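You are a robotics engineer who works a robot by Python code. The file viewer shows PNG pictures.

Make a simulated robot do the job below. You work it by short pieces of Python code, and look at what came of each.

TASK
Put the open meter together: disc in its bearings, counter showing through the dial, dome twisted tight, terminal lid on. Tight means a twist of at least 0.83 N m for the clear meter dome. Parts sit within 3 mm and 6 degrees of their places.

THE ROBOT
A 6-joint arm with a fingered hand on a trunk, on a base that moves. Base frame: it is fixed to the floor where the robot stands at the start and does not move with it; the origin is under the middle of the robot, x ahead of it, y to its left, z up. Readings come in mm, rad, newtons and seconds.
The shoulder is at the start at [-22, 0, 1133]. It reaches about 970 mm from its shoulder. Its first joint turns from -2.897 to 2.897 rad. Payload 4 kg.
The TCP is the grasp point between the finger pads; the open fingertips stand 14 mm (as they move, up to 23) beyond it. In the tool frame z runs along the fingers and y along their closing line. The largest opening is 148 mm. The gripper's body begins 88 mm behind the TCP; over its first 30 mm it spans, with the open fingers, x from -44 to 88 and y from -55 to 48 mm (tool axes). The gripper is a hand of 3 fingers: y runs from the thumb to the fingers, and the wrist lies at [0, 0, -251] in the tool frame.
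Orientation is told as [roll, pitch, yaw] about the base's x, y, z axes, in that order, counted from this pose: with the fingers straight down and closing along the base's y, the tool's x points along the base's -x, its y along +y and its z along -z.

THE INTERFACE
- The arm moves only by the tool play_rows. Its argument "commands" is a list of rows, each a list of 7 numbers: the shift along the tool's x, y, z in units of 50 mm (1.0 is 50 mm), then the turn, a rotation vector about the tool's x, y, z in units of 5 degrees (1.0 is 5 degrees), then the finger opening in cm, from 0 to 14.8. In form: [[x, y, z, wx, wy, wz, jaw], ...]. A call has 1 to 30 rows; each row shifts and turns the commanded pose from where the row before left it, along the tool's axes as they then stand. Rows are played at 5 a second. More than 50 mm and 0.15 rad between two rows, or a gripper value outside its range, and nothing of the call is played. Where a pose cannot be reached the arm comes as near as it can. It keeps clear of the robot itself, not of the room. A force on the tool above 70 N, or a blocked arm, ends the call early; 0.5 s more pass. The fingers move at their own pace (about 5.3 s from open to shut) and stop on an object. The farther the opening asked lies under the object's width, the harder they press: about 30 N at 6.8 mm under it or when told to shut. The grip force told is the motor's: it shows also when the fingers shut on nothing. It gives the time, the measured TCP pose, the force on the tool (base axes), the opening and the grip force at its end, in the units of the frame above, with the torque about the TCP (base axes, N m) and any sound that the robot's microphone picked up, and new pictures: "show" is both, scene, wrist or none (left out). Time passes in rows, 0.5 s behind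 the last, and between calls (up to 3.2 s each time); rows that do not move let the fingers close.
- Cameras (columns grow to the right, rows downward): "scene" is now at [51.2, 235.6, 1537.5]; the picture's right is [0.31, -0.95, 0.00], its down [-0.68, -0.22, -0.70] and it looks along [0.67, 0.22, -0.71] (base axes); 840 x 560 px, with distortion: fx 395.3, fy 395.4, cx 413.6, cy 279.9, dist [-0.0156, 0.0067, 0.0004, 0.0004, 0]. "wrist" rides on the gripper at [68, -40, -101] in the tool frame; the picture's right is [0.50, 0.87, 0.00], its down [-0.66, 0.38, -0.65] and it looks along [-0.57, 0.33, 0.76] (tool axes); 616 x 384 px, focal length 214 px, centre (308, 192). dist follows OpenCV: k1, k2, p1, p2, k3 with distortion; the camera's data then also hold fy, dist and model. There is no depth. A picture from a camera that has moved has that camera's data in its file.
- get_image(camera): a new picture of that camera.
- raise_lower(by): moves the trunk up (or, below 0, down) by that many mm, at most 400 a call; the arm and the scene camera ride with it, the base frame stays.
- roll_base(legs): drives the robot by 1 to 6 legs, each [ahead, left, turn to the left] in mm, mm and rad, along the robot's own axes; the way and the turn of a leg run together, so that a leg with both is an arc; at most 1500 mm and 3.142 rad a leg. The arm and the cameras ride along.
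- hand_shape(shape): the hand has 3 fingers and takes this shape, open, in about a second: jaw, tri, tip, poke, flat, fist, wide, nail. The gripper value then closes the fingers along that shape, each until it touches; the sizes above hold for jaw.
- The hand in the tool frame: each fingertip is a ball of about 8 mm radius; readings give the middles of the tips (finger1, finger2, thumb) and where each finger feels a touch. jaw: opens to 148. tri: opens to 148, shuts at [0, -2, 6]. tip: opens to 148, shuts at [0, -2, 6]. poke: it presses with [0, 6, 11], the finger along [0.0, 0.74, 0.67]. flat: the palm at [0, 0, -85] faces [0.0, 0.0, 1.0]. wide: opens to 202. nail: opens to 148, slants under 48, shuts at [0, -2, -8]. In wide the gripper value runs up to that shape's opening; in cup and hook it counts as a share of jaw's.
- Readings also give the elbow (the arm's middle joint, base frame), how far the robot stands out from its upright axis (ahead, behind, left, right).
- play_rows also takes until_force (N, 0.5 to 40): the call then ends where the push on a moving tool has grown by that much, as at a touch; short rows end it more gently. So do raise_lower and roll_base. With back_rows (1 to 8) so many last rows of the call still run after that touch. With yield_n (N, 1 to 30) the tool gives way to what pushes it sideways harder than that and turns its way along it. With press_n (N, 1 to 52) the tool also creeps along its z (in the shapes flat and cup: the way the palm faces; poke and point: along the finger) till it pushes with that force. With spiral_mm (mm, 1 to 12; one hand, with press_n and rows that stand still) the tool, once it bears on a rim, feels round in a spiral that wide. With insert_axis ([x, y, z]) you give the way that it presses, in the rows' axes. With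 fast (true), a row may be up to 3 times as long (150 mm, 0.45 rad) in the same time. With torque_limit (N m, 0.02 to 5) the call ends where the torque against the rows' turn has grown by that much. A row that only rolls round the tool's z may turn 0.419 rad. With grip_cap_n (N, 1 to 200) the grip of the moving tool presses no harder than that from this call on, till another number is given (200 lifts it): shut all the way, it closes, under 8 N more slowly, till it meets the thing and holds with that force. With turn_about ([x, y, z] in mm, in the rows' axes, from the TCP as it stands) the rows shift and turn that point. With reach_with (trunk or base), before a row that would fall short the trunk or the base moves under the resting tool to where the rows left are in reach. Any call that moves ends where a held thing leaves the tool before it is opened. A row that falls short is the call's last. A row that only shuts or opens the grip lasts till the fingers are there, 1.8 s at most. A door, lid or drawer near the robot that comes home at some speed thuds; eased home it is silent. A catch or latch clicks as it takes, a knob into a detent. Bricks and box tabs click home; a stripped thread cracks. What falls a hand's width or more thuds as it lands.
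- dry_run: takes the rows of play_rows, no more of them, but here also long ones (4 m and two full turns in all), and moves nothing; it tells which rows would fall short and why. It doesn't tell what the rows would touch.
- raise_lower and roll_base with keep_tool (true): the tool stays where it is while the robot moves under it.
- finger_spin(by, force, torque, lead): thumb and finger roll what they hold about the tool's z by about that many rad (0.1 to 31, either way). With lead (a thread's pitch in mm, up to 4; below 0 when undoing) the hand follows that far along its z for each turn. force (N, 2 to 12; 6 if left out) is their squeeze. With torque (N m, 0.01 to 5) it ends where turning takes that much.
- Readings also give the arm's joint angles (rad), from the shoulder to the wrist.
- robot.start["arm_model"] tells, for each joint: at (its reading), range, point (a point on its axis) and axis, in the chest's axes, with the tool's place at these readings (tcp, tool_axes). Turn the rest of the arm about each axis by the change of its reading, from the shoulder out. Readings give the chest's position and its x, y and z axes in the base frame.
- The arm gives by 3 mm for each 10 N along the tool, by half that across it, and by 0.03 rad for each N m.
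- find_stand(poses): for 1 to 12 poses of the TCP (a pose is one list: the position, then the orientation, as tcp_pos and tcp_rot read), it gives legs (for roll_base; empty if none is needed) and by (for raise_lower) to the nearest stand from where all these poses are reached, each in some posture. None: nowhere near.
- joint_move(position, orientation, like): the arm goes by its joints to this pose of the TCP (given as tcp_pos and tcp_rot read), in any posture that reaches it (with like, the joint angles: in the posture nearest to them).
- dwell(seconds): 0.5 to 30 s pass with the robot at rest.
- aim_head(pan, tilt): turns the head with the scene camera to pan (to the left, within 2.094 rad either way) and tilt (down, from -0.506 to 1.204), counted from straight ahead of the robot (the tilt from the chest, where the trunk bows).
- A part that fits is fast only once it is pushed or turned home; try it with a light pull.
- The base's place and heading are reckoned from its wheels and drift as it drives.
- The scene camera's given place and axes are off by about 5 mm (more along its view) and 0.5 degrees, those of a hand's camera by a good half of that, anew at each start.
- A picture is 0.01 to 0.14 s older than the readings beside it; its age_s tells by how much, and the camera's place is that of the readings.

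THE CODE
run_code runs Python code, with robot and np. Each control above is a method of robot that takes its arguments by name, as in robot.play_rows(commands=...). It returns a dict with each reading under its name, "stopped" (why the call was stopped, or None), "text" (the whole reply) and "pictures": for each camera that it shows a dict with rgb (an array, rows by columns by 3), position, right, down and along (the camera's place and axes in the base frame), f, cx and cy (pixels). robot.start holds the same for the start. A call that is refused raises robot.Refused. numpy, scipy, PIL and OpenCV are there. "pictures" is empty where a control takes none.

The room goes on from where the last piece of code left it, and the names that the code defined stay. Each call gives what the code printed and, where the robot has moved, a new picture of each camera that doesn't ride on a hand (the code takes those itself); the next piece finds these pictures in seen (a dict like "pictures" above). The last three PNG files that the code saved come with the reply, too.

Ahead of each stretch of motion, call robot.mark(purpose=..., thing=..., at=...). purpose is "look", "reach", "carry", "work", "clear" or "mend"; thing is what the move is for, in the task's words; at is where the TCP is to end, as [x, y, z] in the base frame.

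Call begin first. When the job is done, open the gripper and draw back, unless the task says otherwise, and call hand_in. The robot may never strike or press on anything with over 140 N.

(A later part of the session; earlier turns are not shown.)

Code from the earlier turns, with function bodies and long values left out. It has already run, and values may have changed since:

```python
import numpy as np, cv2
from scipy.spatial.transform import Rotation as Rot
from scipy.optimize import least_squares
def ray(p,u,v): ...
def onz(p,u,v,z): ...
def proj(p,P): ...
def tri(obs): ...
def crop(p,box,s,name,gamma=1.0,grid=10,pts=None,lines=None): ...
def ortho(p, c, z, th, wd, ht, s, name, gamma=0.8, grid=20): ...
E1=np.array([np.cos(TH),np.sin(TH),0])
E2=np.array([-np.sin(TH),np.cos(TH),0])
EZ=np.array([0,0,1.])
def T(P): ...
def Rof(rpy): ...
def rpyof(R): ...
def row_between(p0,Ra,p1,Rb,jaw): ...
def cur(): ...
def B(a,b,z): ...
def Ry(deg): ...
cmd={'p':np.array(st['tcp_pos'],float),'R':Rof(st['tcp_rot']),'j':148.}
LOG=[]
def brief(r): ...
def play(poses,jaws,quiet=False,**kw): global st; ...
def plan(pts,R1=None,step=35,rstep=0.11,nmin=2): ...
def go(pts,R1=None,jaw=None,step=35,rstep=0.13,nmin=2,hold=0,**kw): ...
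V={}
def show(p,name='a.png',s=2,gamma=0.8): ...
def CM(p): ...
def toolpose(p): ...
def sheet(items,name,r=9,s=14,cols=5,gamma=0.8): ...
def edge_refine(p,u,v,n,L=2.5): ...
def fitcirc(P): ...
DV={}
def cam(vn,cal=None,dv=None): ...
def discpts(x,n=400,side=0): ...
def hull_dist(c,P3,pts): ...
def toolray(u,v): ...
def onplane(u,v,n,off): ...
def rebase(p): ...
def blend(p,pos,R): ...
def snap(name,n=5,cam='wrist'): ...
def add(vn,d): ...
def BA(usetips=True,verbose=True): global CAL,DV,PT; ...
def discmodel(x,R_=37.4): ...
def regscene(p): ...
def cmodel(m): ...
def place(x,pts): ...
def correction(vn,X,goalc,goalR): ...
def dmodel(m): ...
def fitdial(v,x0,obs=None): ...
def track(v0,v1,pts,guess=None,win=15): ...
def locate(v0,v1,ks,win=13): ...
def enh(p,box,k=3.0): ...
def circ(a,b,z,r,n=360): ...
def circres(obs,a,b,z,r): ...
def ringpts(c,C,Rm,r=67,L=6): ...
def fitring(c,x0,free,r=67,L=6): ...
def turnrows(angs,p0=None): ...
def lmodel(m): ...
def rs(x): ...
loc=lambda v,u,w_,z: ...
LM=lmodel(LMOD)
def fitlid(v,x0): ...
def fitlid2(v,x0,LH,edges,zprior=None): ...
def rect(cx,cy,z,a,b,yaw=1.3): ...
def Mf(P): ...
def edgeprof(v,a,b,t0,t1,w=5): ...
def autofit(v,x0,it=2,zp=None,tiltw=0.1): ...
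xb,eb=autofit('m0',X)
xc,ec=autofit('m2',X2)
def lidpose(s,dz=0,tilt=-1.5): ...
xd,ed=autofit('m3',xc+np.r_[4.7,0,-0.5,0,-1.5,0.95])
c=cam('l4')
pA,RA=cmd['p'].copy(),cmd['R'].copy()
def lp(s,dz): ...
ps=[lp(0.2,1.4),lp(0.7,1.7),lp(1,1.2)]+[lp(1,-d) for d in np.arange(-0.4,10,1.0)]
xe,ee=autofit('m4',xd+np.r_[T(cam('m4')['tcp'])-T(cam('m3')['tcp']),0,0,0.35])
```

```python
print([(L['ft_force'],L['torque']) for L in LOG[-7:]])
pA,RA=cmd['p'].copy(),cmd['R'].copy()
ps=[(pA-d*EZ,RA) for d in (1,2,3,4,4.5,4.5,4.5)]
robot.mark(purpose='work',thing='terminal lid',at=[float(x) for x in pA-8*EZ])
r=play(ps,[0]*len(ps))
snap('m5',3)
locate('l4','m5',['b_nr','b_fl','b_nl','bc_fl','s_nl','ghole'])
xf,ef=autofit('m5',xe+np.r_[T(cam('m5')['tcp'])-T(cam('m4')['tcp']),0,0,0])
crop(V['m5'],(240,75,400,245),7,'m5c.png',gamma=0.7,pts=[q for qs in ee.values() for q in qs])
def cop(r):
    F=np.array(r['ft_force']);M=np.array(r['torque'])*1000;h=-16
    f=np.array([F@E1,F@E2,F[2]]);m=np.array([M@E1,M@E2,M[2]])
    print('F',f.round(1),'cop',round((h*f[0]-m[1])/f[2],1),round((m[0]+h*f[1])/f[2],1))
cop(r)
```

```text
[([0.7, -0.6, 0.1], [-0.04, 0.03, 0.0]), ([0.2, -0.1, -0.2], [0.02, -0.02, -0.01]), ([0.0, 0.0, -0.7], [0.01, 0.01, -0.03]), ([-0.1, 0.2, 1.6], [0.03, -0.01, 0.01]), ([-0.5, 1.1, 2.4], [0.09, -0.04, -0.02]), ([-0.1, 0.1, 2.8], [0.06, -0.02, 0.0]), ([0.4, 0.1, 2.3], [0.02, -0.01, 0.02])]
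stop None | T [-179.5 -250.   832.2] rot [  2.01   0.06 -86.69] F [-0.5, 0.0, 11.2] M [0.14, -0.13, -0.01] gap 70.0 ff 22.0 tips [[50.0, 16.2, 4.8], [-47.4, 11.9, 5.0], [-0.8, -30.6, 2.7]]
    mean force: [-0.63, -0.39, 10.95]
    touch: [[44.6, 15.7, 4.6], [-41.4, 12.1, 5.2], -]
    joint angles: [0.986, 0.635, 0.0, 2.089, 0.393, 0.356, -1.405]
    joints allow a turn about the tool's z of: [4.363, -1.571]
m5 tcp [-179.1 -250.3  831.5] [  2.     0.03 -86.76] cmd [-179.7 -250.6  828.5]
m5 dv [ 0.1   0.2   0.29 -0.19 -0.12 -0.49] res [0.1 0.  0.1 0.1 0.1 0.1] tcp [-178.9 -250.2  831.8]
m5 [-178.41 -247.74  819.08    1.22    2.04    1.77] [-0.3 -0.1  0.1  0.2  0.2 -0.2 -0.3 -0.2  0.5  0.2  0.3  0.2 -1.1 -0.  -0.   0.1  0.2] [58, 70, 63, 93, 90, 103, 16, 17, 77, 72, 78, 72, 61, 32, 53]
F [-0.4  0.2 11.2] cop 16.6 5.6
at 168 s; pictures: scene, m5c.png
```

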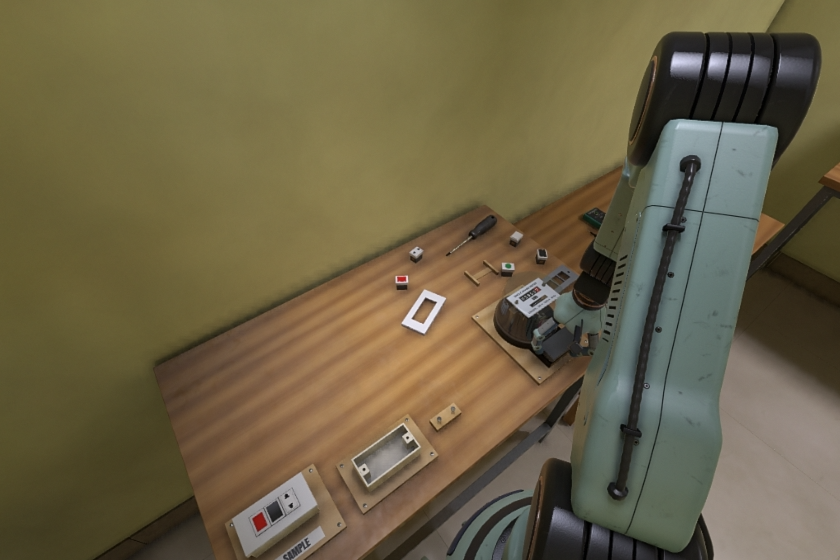

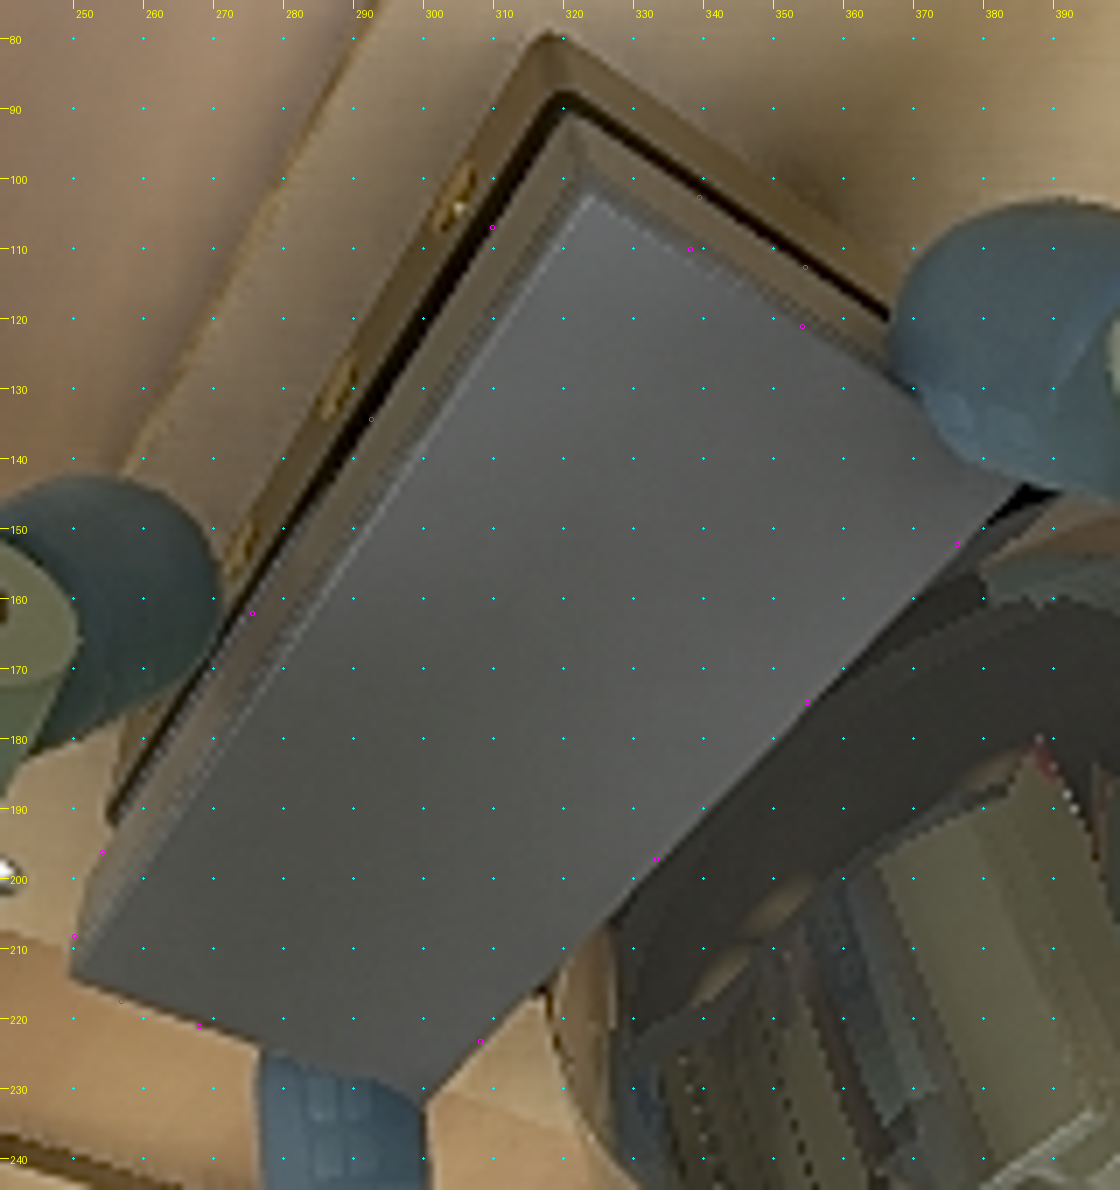

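```python
pA,RA=cmd['p'].copy(),cmd['R'].copy()
ax=[float(x) for x in RA.T@(-EZ)]
r=play([(pA,RA)]*6,[0]*6,press_n=16,spiral_mm=3,insert_axis=ax)
cop(r)
snap('m6',3)
locate('l4','m6',['b_nr','b_fl','b_nl','bc_fl','s_nl','ghole'])
xg,eg=autofit('m6',xf+np.r_[T(cam('m6')['tcp'])-T(cam('m5')['tcp']),0,0,0])
crop(V['m6'],(240,75,400,245),7,'m6c.png',gamma=0.7,pts=[q for qs in eg.values() for q in qs])
```

```text
stop stopped in row 6: it sank and bears again, or is held from two sides; the commanded pose is now the measured one | T [-177.9 -251.1  823.7] rot [  6.02   0.29 -86.34] F [-0.7, 0.7, 2.3] M [-0.04, -0.07, 0.02] gap 70.1 ff 22.1 tips [[50.0, 16.2, 4.8], [-46.2, 11.2, 4.1], [-0.8, -30.6, 2.7]]
    mean force: [0.26, 0.61, 5.95]
    touch: [[46.6, 16.9, 5.4], [-42.2, 11.6, 5.7], -]
    joint angles: [1.023, 0.656, 0.0, 2.105, 0.656, 0.337, -1.702]
    joints allow a turn about the tool's z of: [4.712, -1.222]
    the tool went since the first touch: [0.9, -1.1, -8.5]
    heard: snap
    stopped in row 6: it sank and bears again, or is held from two sides; the commanded pose is now the measured one
F [-0.3  0.9  2.3] cop 21.5 -35.8
m6 tcp [-178.2 -251.4  823.8] [  6.02   0.27 -86.33] cmd [-177.9 -251.1  823.7]
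m6 dv [-0.19 -0.29 -0.24  0.55 -0.04  1.49] res [0.2 0.3 0.1 0.2 0.2 0.3] tcp [-178.5 -251.6  823.5]
m6 [-177.43 -248.99  811.      0.36    0.46    1.39] [-0.1 -0.   0.1 -0.   0.  -0.1  0.1 -0.8  0.2  0.   0.  -0.  -0.1 -0.   0.1  0.   0. ] [80, 67, 65, 55, 86, 96, 10, 15, 67, 59, 57, 57, 47, 41, 45]
at 176 s; pictures: scene, m6c.png
```

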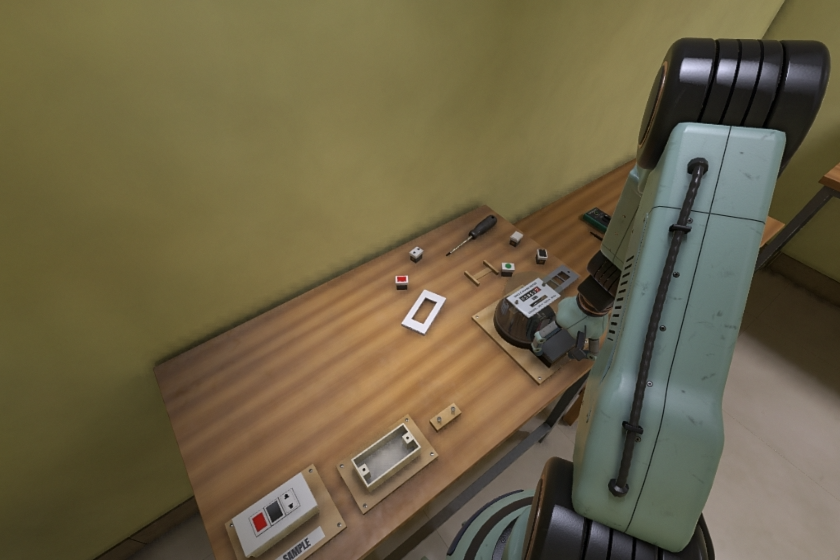

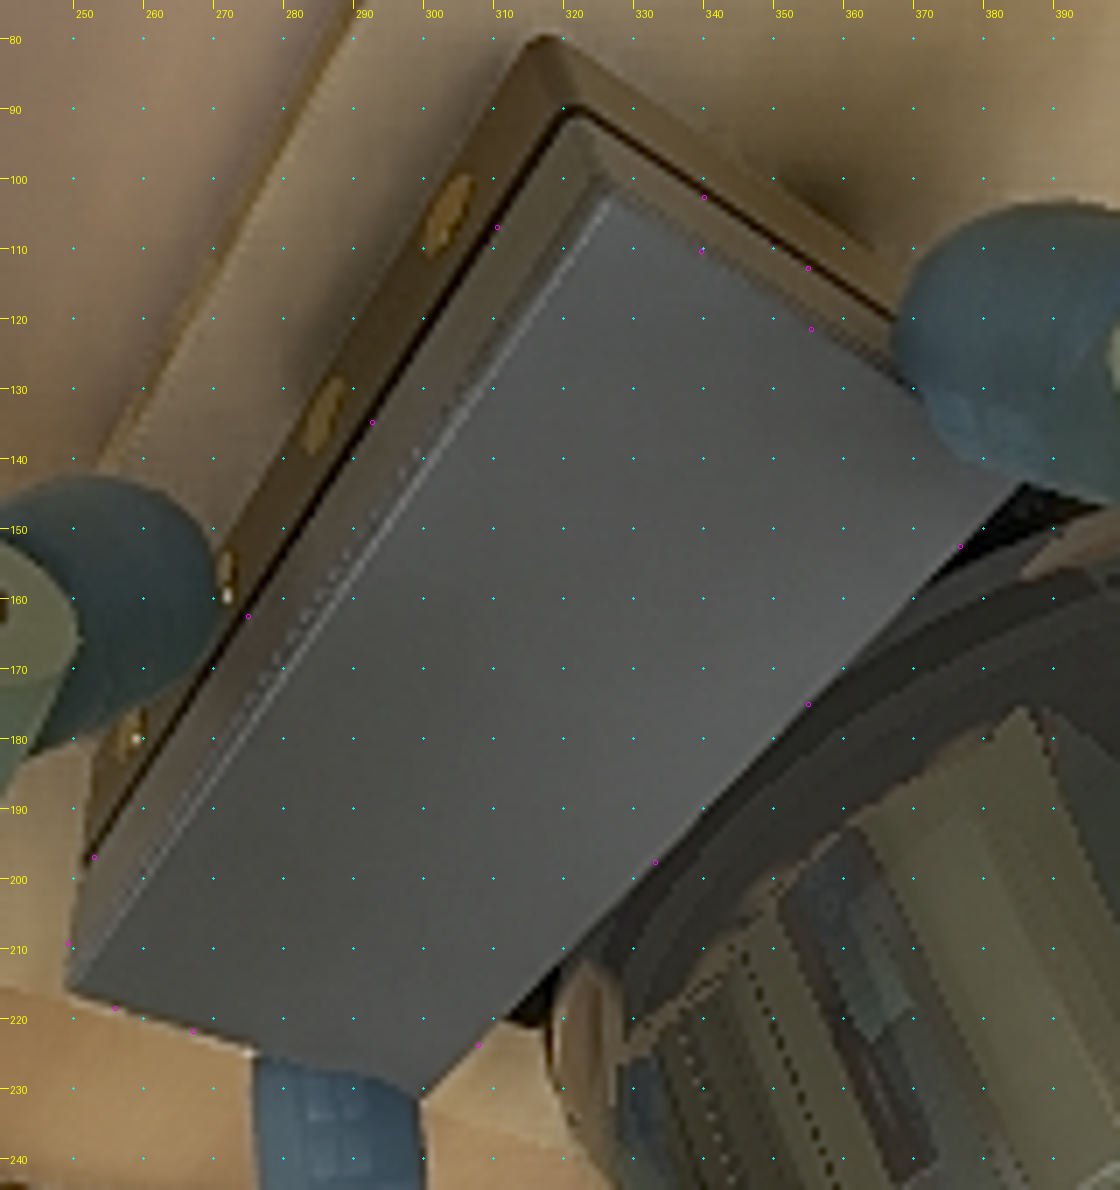

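```python
pA,RA=cmd['p'].copy(),cmd['R'].copy()
robot.mark(purpose='work',thing='terminal lid',at=[float(x) for x in pA+2*EZ])
r=play([(pA+d*EZ,RA) for d in (0.8,1.5,2.1,2.1,2.1)],[0]*5)
snap('m7',2)
locate('l4','m7',['b_nr','b_fl','b_nl','bc_fl','s_nl','ghole'])
xh,eh=autofit('m7',xg)
show(V['m7'],'m7.png')
```

```text
stop None | T [-177.8 -251.3  824.1] rot [  5.96   0.29 -86.34] F [0.1, 1.0, -0.3] M [-0.04, -0.04, 0.06] gap 70.1 ff 21.6 tips [[50.0, 16.2, 4.8], [-46.2, 11.1, 5.1], [-0.8, -30.6, 2.7]]
    mean force: [-1.39, 2.09, 0.62]
    touch: [[46.6, 16.9, 4.7], [-43.1, 10.9, 5.1], -]
    joint angles: [1.023, 0.654, 0.0, 2.103, 0.648, 0.337, -1.693]
    joints allow a turn about the tool's z of: [4.712, -1.222]
m7 tcp [-178.1 -251.5  824.1] [  5.95   0.27 -86.33] cmd [-177.9 -251.1  825.8]
m7 dv [-0.18 -0.25 -0.27  0.37 -0.08  1.39] res [0.2 0.1 0.1 0.1 0.2 0.2] tcp [-178.4 -251.7  823.9]
m7 [-177.32 -249.04  810.81    0.05    0.32    1.18] [ 0.1 -0.   0.  -0.2 -0.  -0.1  1.5 -1.1  0.  -0.  -0.1 -0.  -0.   0.   0.2  0.   0. ] [79, 73, 59, 59, 89, 118, 14, 14, 67, 60, 57, 58, 48, 43, 49]
at 177 s; pictures: scene, m7.png
```

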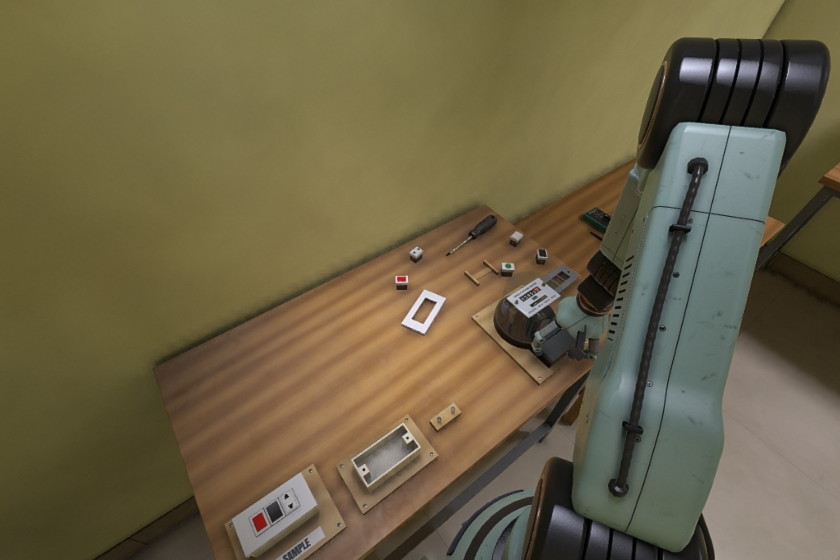

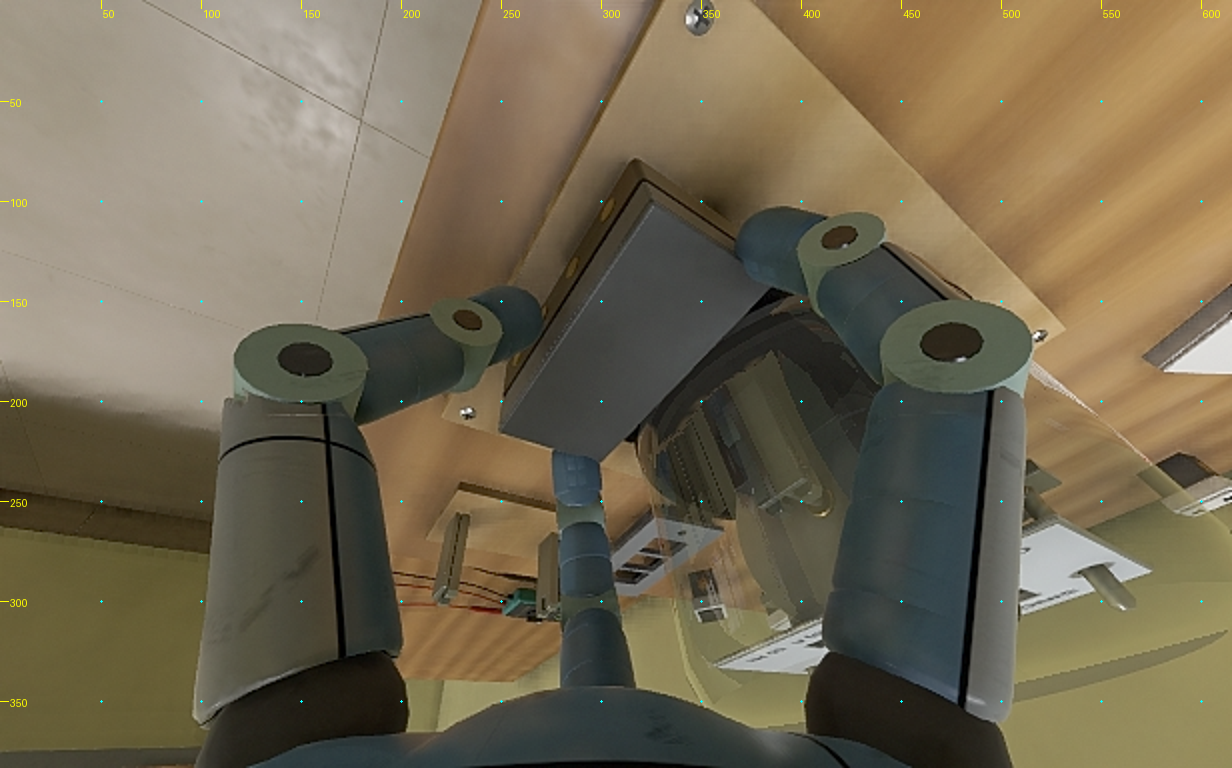

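```python
pA,RA=cmd['p'].copy(),cmd['R'].copy()
r=play([(pA+d*EZ,RA) for d in (1.0,2.0,2.0,2.0,2.0)],[0]*5)
snap('m8',2)
locate('l4','m8',['b_nr','b_fl','b_nl','bc_fl','s_nl','ghole'])
xh,eh=autofit('m8',xg)
print(V['l2']['tips'],[ (L['finger_gap'],L['fingertips']) for L in LOG if L['shape']=='tri'][-16:-7])
```

```text
stop None | T [-178.8 -251.6  824.4] rot [  5.79   0.34 -86.23] F [-0.6, 1.6, -4.4] M [-0.1, 0.05, 0.02] gap 70.2 ff 22.5 tips [[51.2, 15.8, 4.4], [-46.2, 11.1, 5.1], [-0.8, -30.6, 2.7]]
    mean force: [-0.92, 1.33, -5.49]
    touch: [[46.7, 16.0, 5.4], [-41.0, 10.0, 5.2], -]
    joint angles: [1.021, 0.653, 0.0, 2.105, 0.637, 0.337, -1.682]
    joints allow a turn about the tool's z of: [4.712, -1.222]
m8 tcp [-178.4 -251.4  824.7] [  5.79   0.31 -86.28] cmd [-177.9 -251.1  827.8]
m8 dv [ 0.11 -0.42 -0.22  0.12 -0.29  0.69] res [0.2 0.1 0.1 0.2 0.2 0.2] tcp [-178.5 -251.8  824.5]
m8 [-177.19 -249.09  810.59   -0.97   -1.18    0.53] [ 0.1  0.2  0.1 -0.2 -0.1  0.1  0.1  0.5 -0.6 -0.3 -0.3 -0.1  0.2 -0.9  0.9 -0.1 -0.1] [70, 72, 70, 63, 80, 99, 14, 17, 68, 62, 60, 61, 50, 45, 59]
[[ 55.9  32.4   5.6]
 [-55.   31.4   6.1]
 [ -0.1 -63.3   5.8]] [(131.5, [[63.3, 34.8, 6.8], [-59.9, 34.8, 8.4], [0.5, -71.0, 7.3]]), (131.5, [[63.4, 36.7, 7.1], [-61.1, 35.2, 8.9], [0.5, -71.0, 7.3]]), (146.8, [[70.1, 41.8, 6.5], [-70.3, 39.4, 7.0], [-0.1, -82.6, 5.8]]), (147.1, [[70.6, 40.8, 5.8], [-70.5, 40.7, 5.4], [-0.1, -82.6, 5.8]]), (110.7, [[55.9, 32.4, 5.6], [-55.0, 31.4, 6.1], [-0.1, -63.3, 5.8]]), (110.7, [[55.9, 32.4, 5.6], [-55.0, 31.4, 6.1], [-0.1, -63.3, 5.8]]), (80.4, [[49.7, 22.2, 5.7], [-46.7, 19.7, 6.3], [-0.1, -41.7, 5.2]]), (80.3, [[51.3, 22.0, 5.9], [-46.7, 19.7, 6.3], [-0.1, -41.7, 5.2]]), (80.3, [[51.3, 22.0, 5.9], [-46.7, 19.7, 6.3], [-0.1, -41.7, 5.2]])]
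at 180 s; pictures: scene
```

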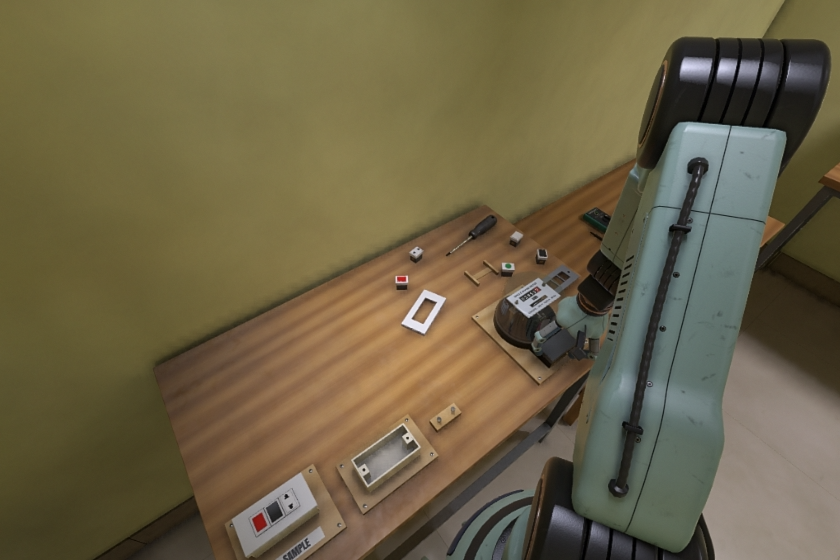

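```python
pA,RA=cmd['p'].copy(),cmd['R'].copy()
pB=pA-1.8*EZ
path=[(0,0),(0,0),(-1,5),(-3,15),(-7,32),(-13,55),(-21,82),(-30,108),(-39,132),(-47,151),(-52,163),(-54,168)]
ps=[(pB+a*E1+z*EZ,RA) for a,z in path]
js=[0]+[112]*(len(ps)-1)
rows=[];p_,R_=pA,RA
for (p1,R1),j in zip(ps,js):
    rows.append([float(x) for x in row_between(p_,R_,p1,R1,j)]);p_,R_=p1,R1
t=robot.dry_run(commands=rows)['text'];print(t)
if 'short' not in t or 'no row' in t.lower():
    robot.mark(purpose='clear',thing='terminal lid',at=[float(x) for x in ps[-1][0]])
    r=play(ps,js)
    snap('z1',5); show(V['z1'],'z1.png')
    snap('z1s',5,cam='scene'); crop(V['z1s'],(460,250,610,400),7,'z1s.png',gamma=0.8)
```

```text
every row is in reach
fingertips at the last pose, as now bent (base frame): [[545.0, 173.0, 990.0], [589.0, 86.0, 989.0], [530.0, 105.0, 987.0]]
stop None | T [-233.3 -253.4  994.1] rot [  5.96   0.4  -86.29] F [-0.4, -0.2, 0.6] M [0.0, 0.06, 0.03] gap 112.3 ff 0.1 tips [[54.5, 31.6, 5.6], [-56.0, 31.8, 5.9], [0.1, -63.7, 6.1]]
    joint angles: [1.19, 0.239, 0.0, 2.149, 0.337, 0.709, -1.503]
    joints allow a turn about the tool's z of: [4.363, -1.396]
z1 tcp [-233.1 -253.2  994.4] [  5.98   0.36 -86.29] cmd [-231.9 -251.1  994. ]
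at 186 s; pictures: scene, z1.png, z1s.png
```

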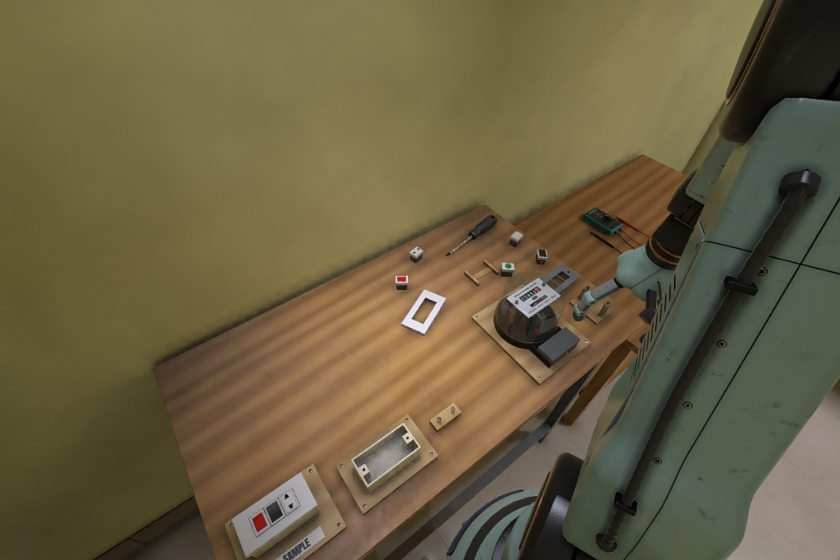

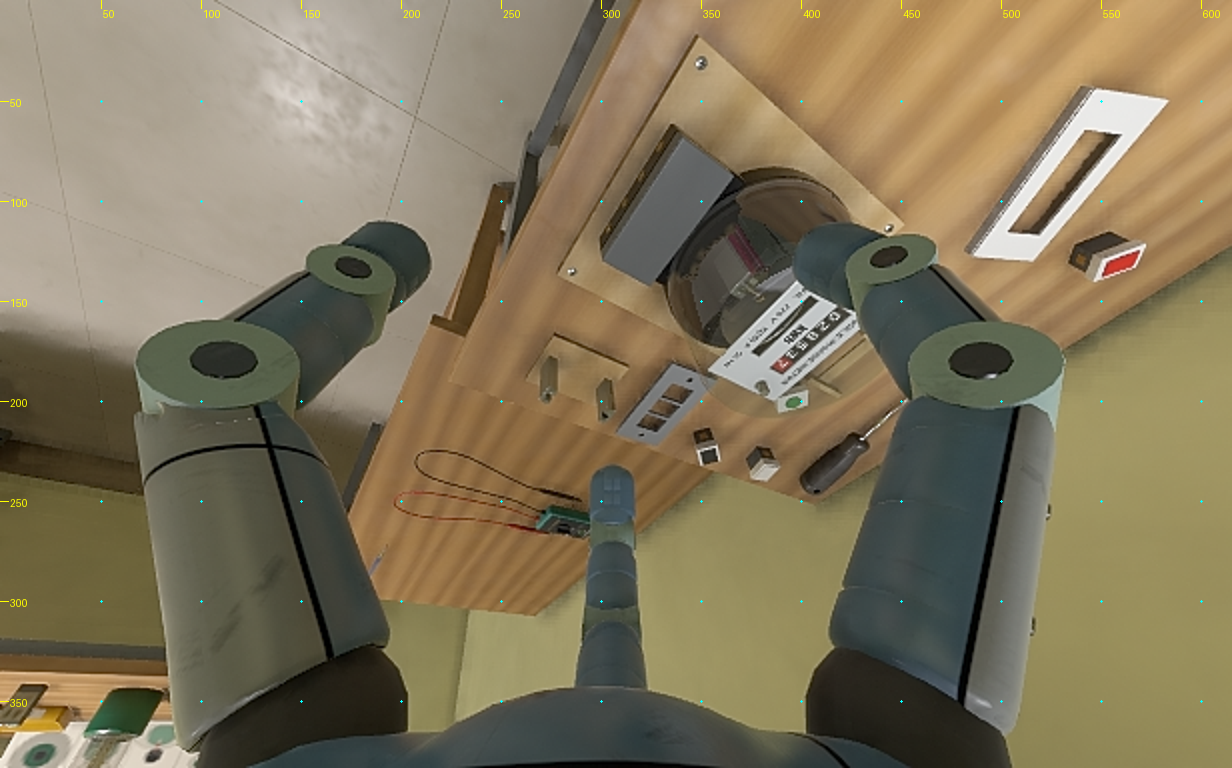

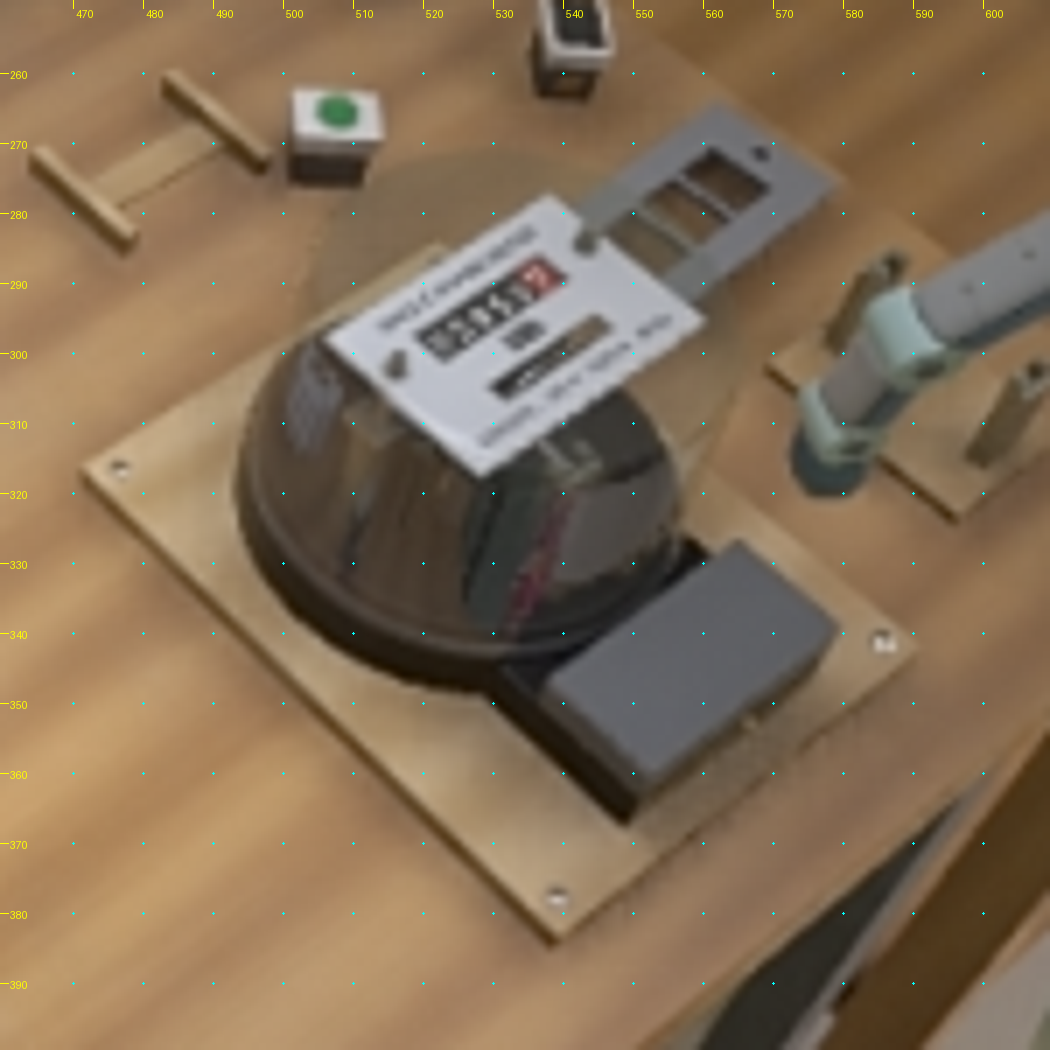

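```python
c=cam('z1')
q=np.array([(350.2,31.5),(285.7,135.3),(444,113.8)]);P_=np.array([PT[k] for k in('b_nl','b_nr','b_fl')])
s=least_squares(lambda x:np.r_[((proj(cam('z1',dv=x),P_)-q)/0.3).ravel(),x/np.array([.8,.8,.8,1.5,1.5,1.5])],np.zeros(6));DV['z1']=s.x;c=cam('z1');print(s.x.round(2))
pts=np.vstack([proj(c,place([-177.4,-249,810.5,0,0,1.3],[LM[k] for k in('nl','fl','fr','nr','bnl','bnr','bfl')])),proj(c,[PT[k] for k in('np_l','np_r','pinR')])])
crop(V['z1'],(285,50,445,215),7,'z1c.png',gamma=0.65,pts=pts,grid=0)
crop(V['m7'],(310,140,440,345),6,'m7c.png',gamma=0.55,grid=0)
print([l for L in LOG for l in L['text'].split('\n') if l.startswith('heard')])
```

```text
[-0.36  0.15 -0.32  0.05  0.29 -0.4 ]
['heard: snap']
at 186 s; pictures: z1c.png, m7c.png
```

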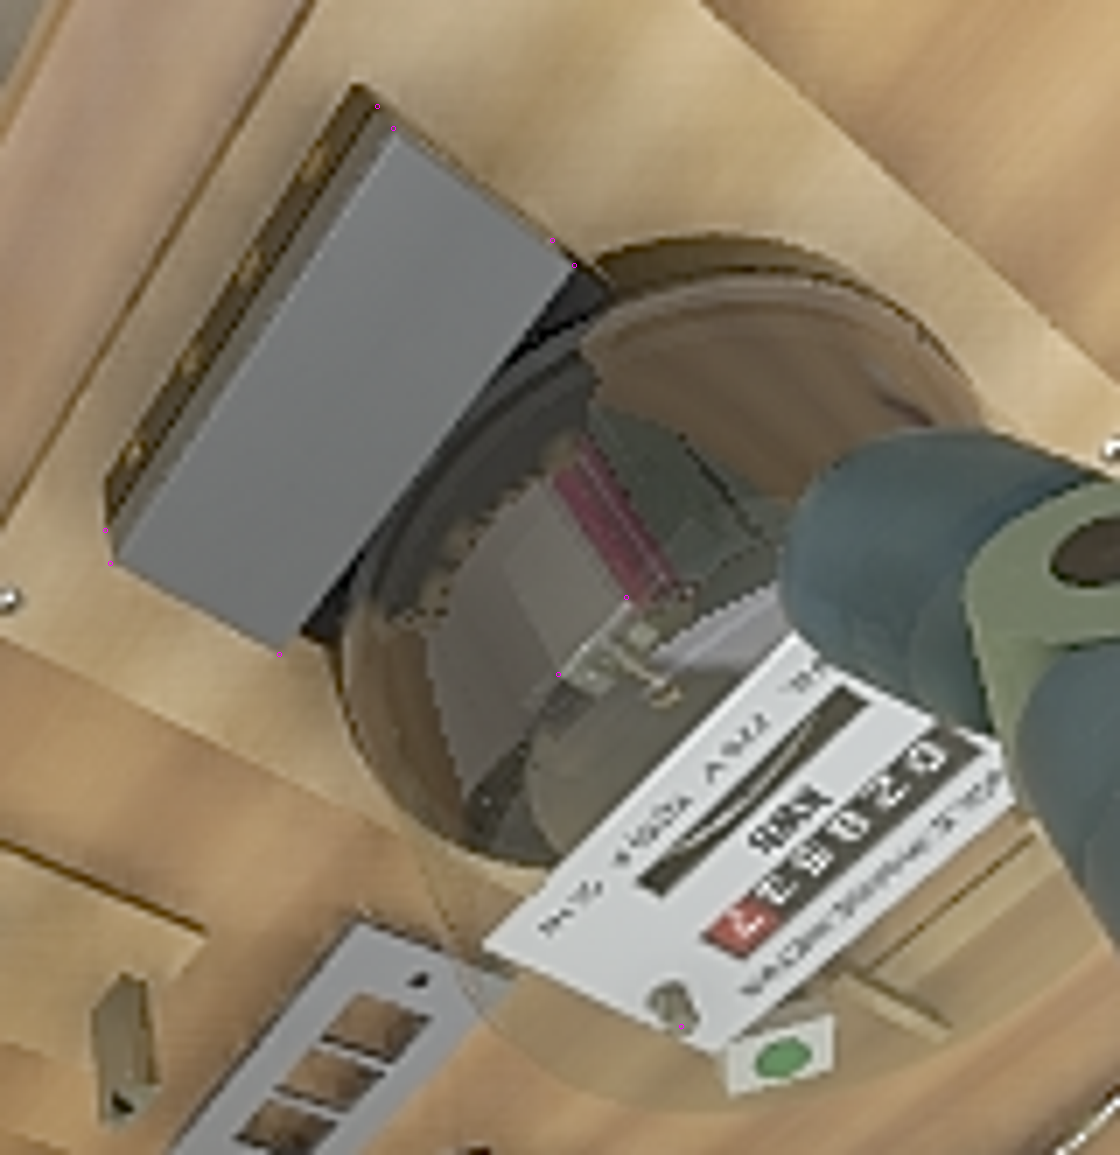

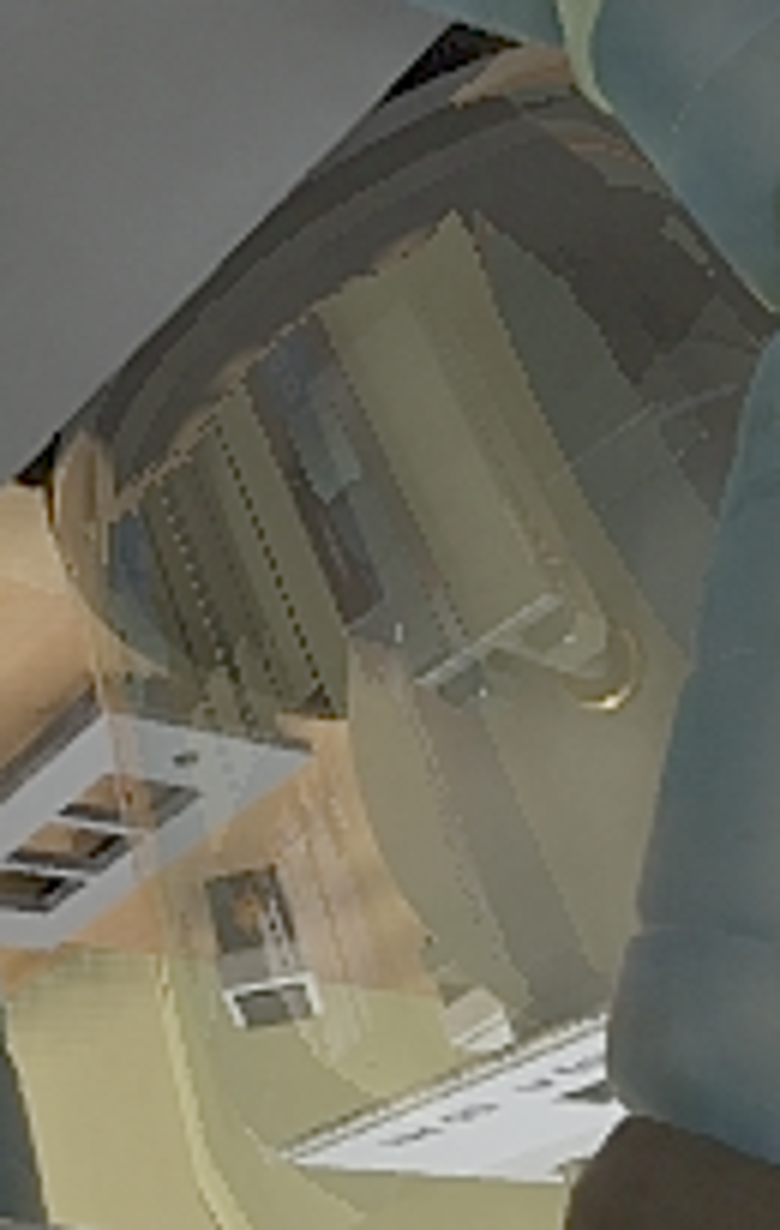

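Request:
hand_in()

```text
Handed in.
```

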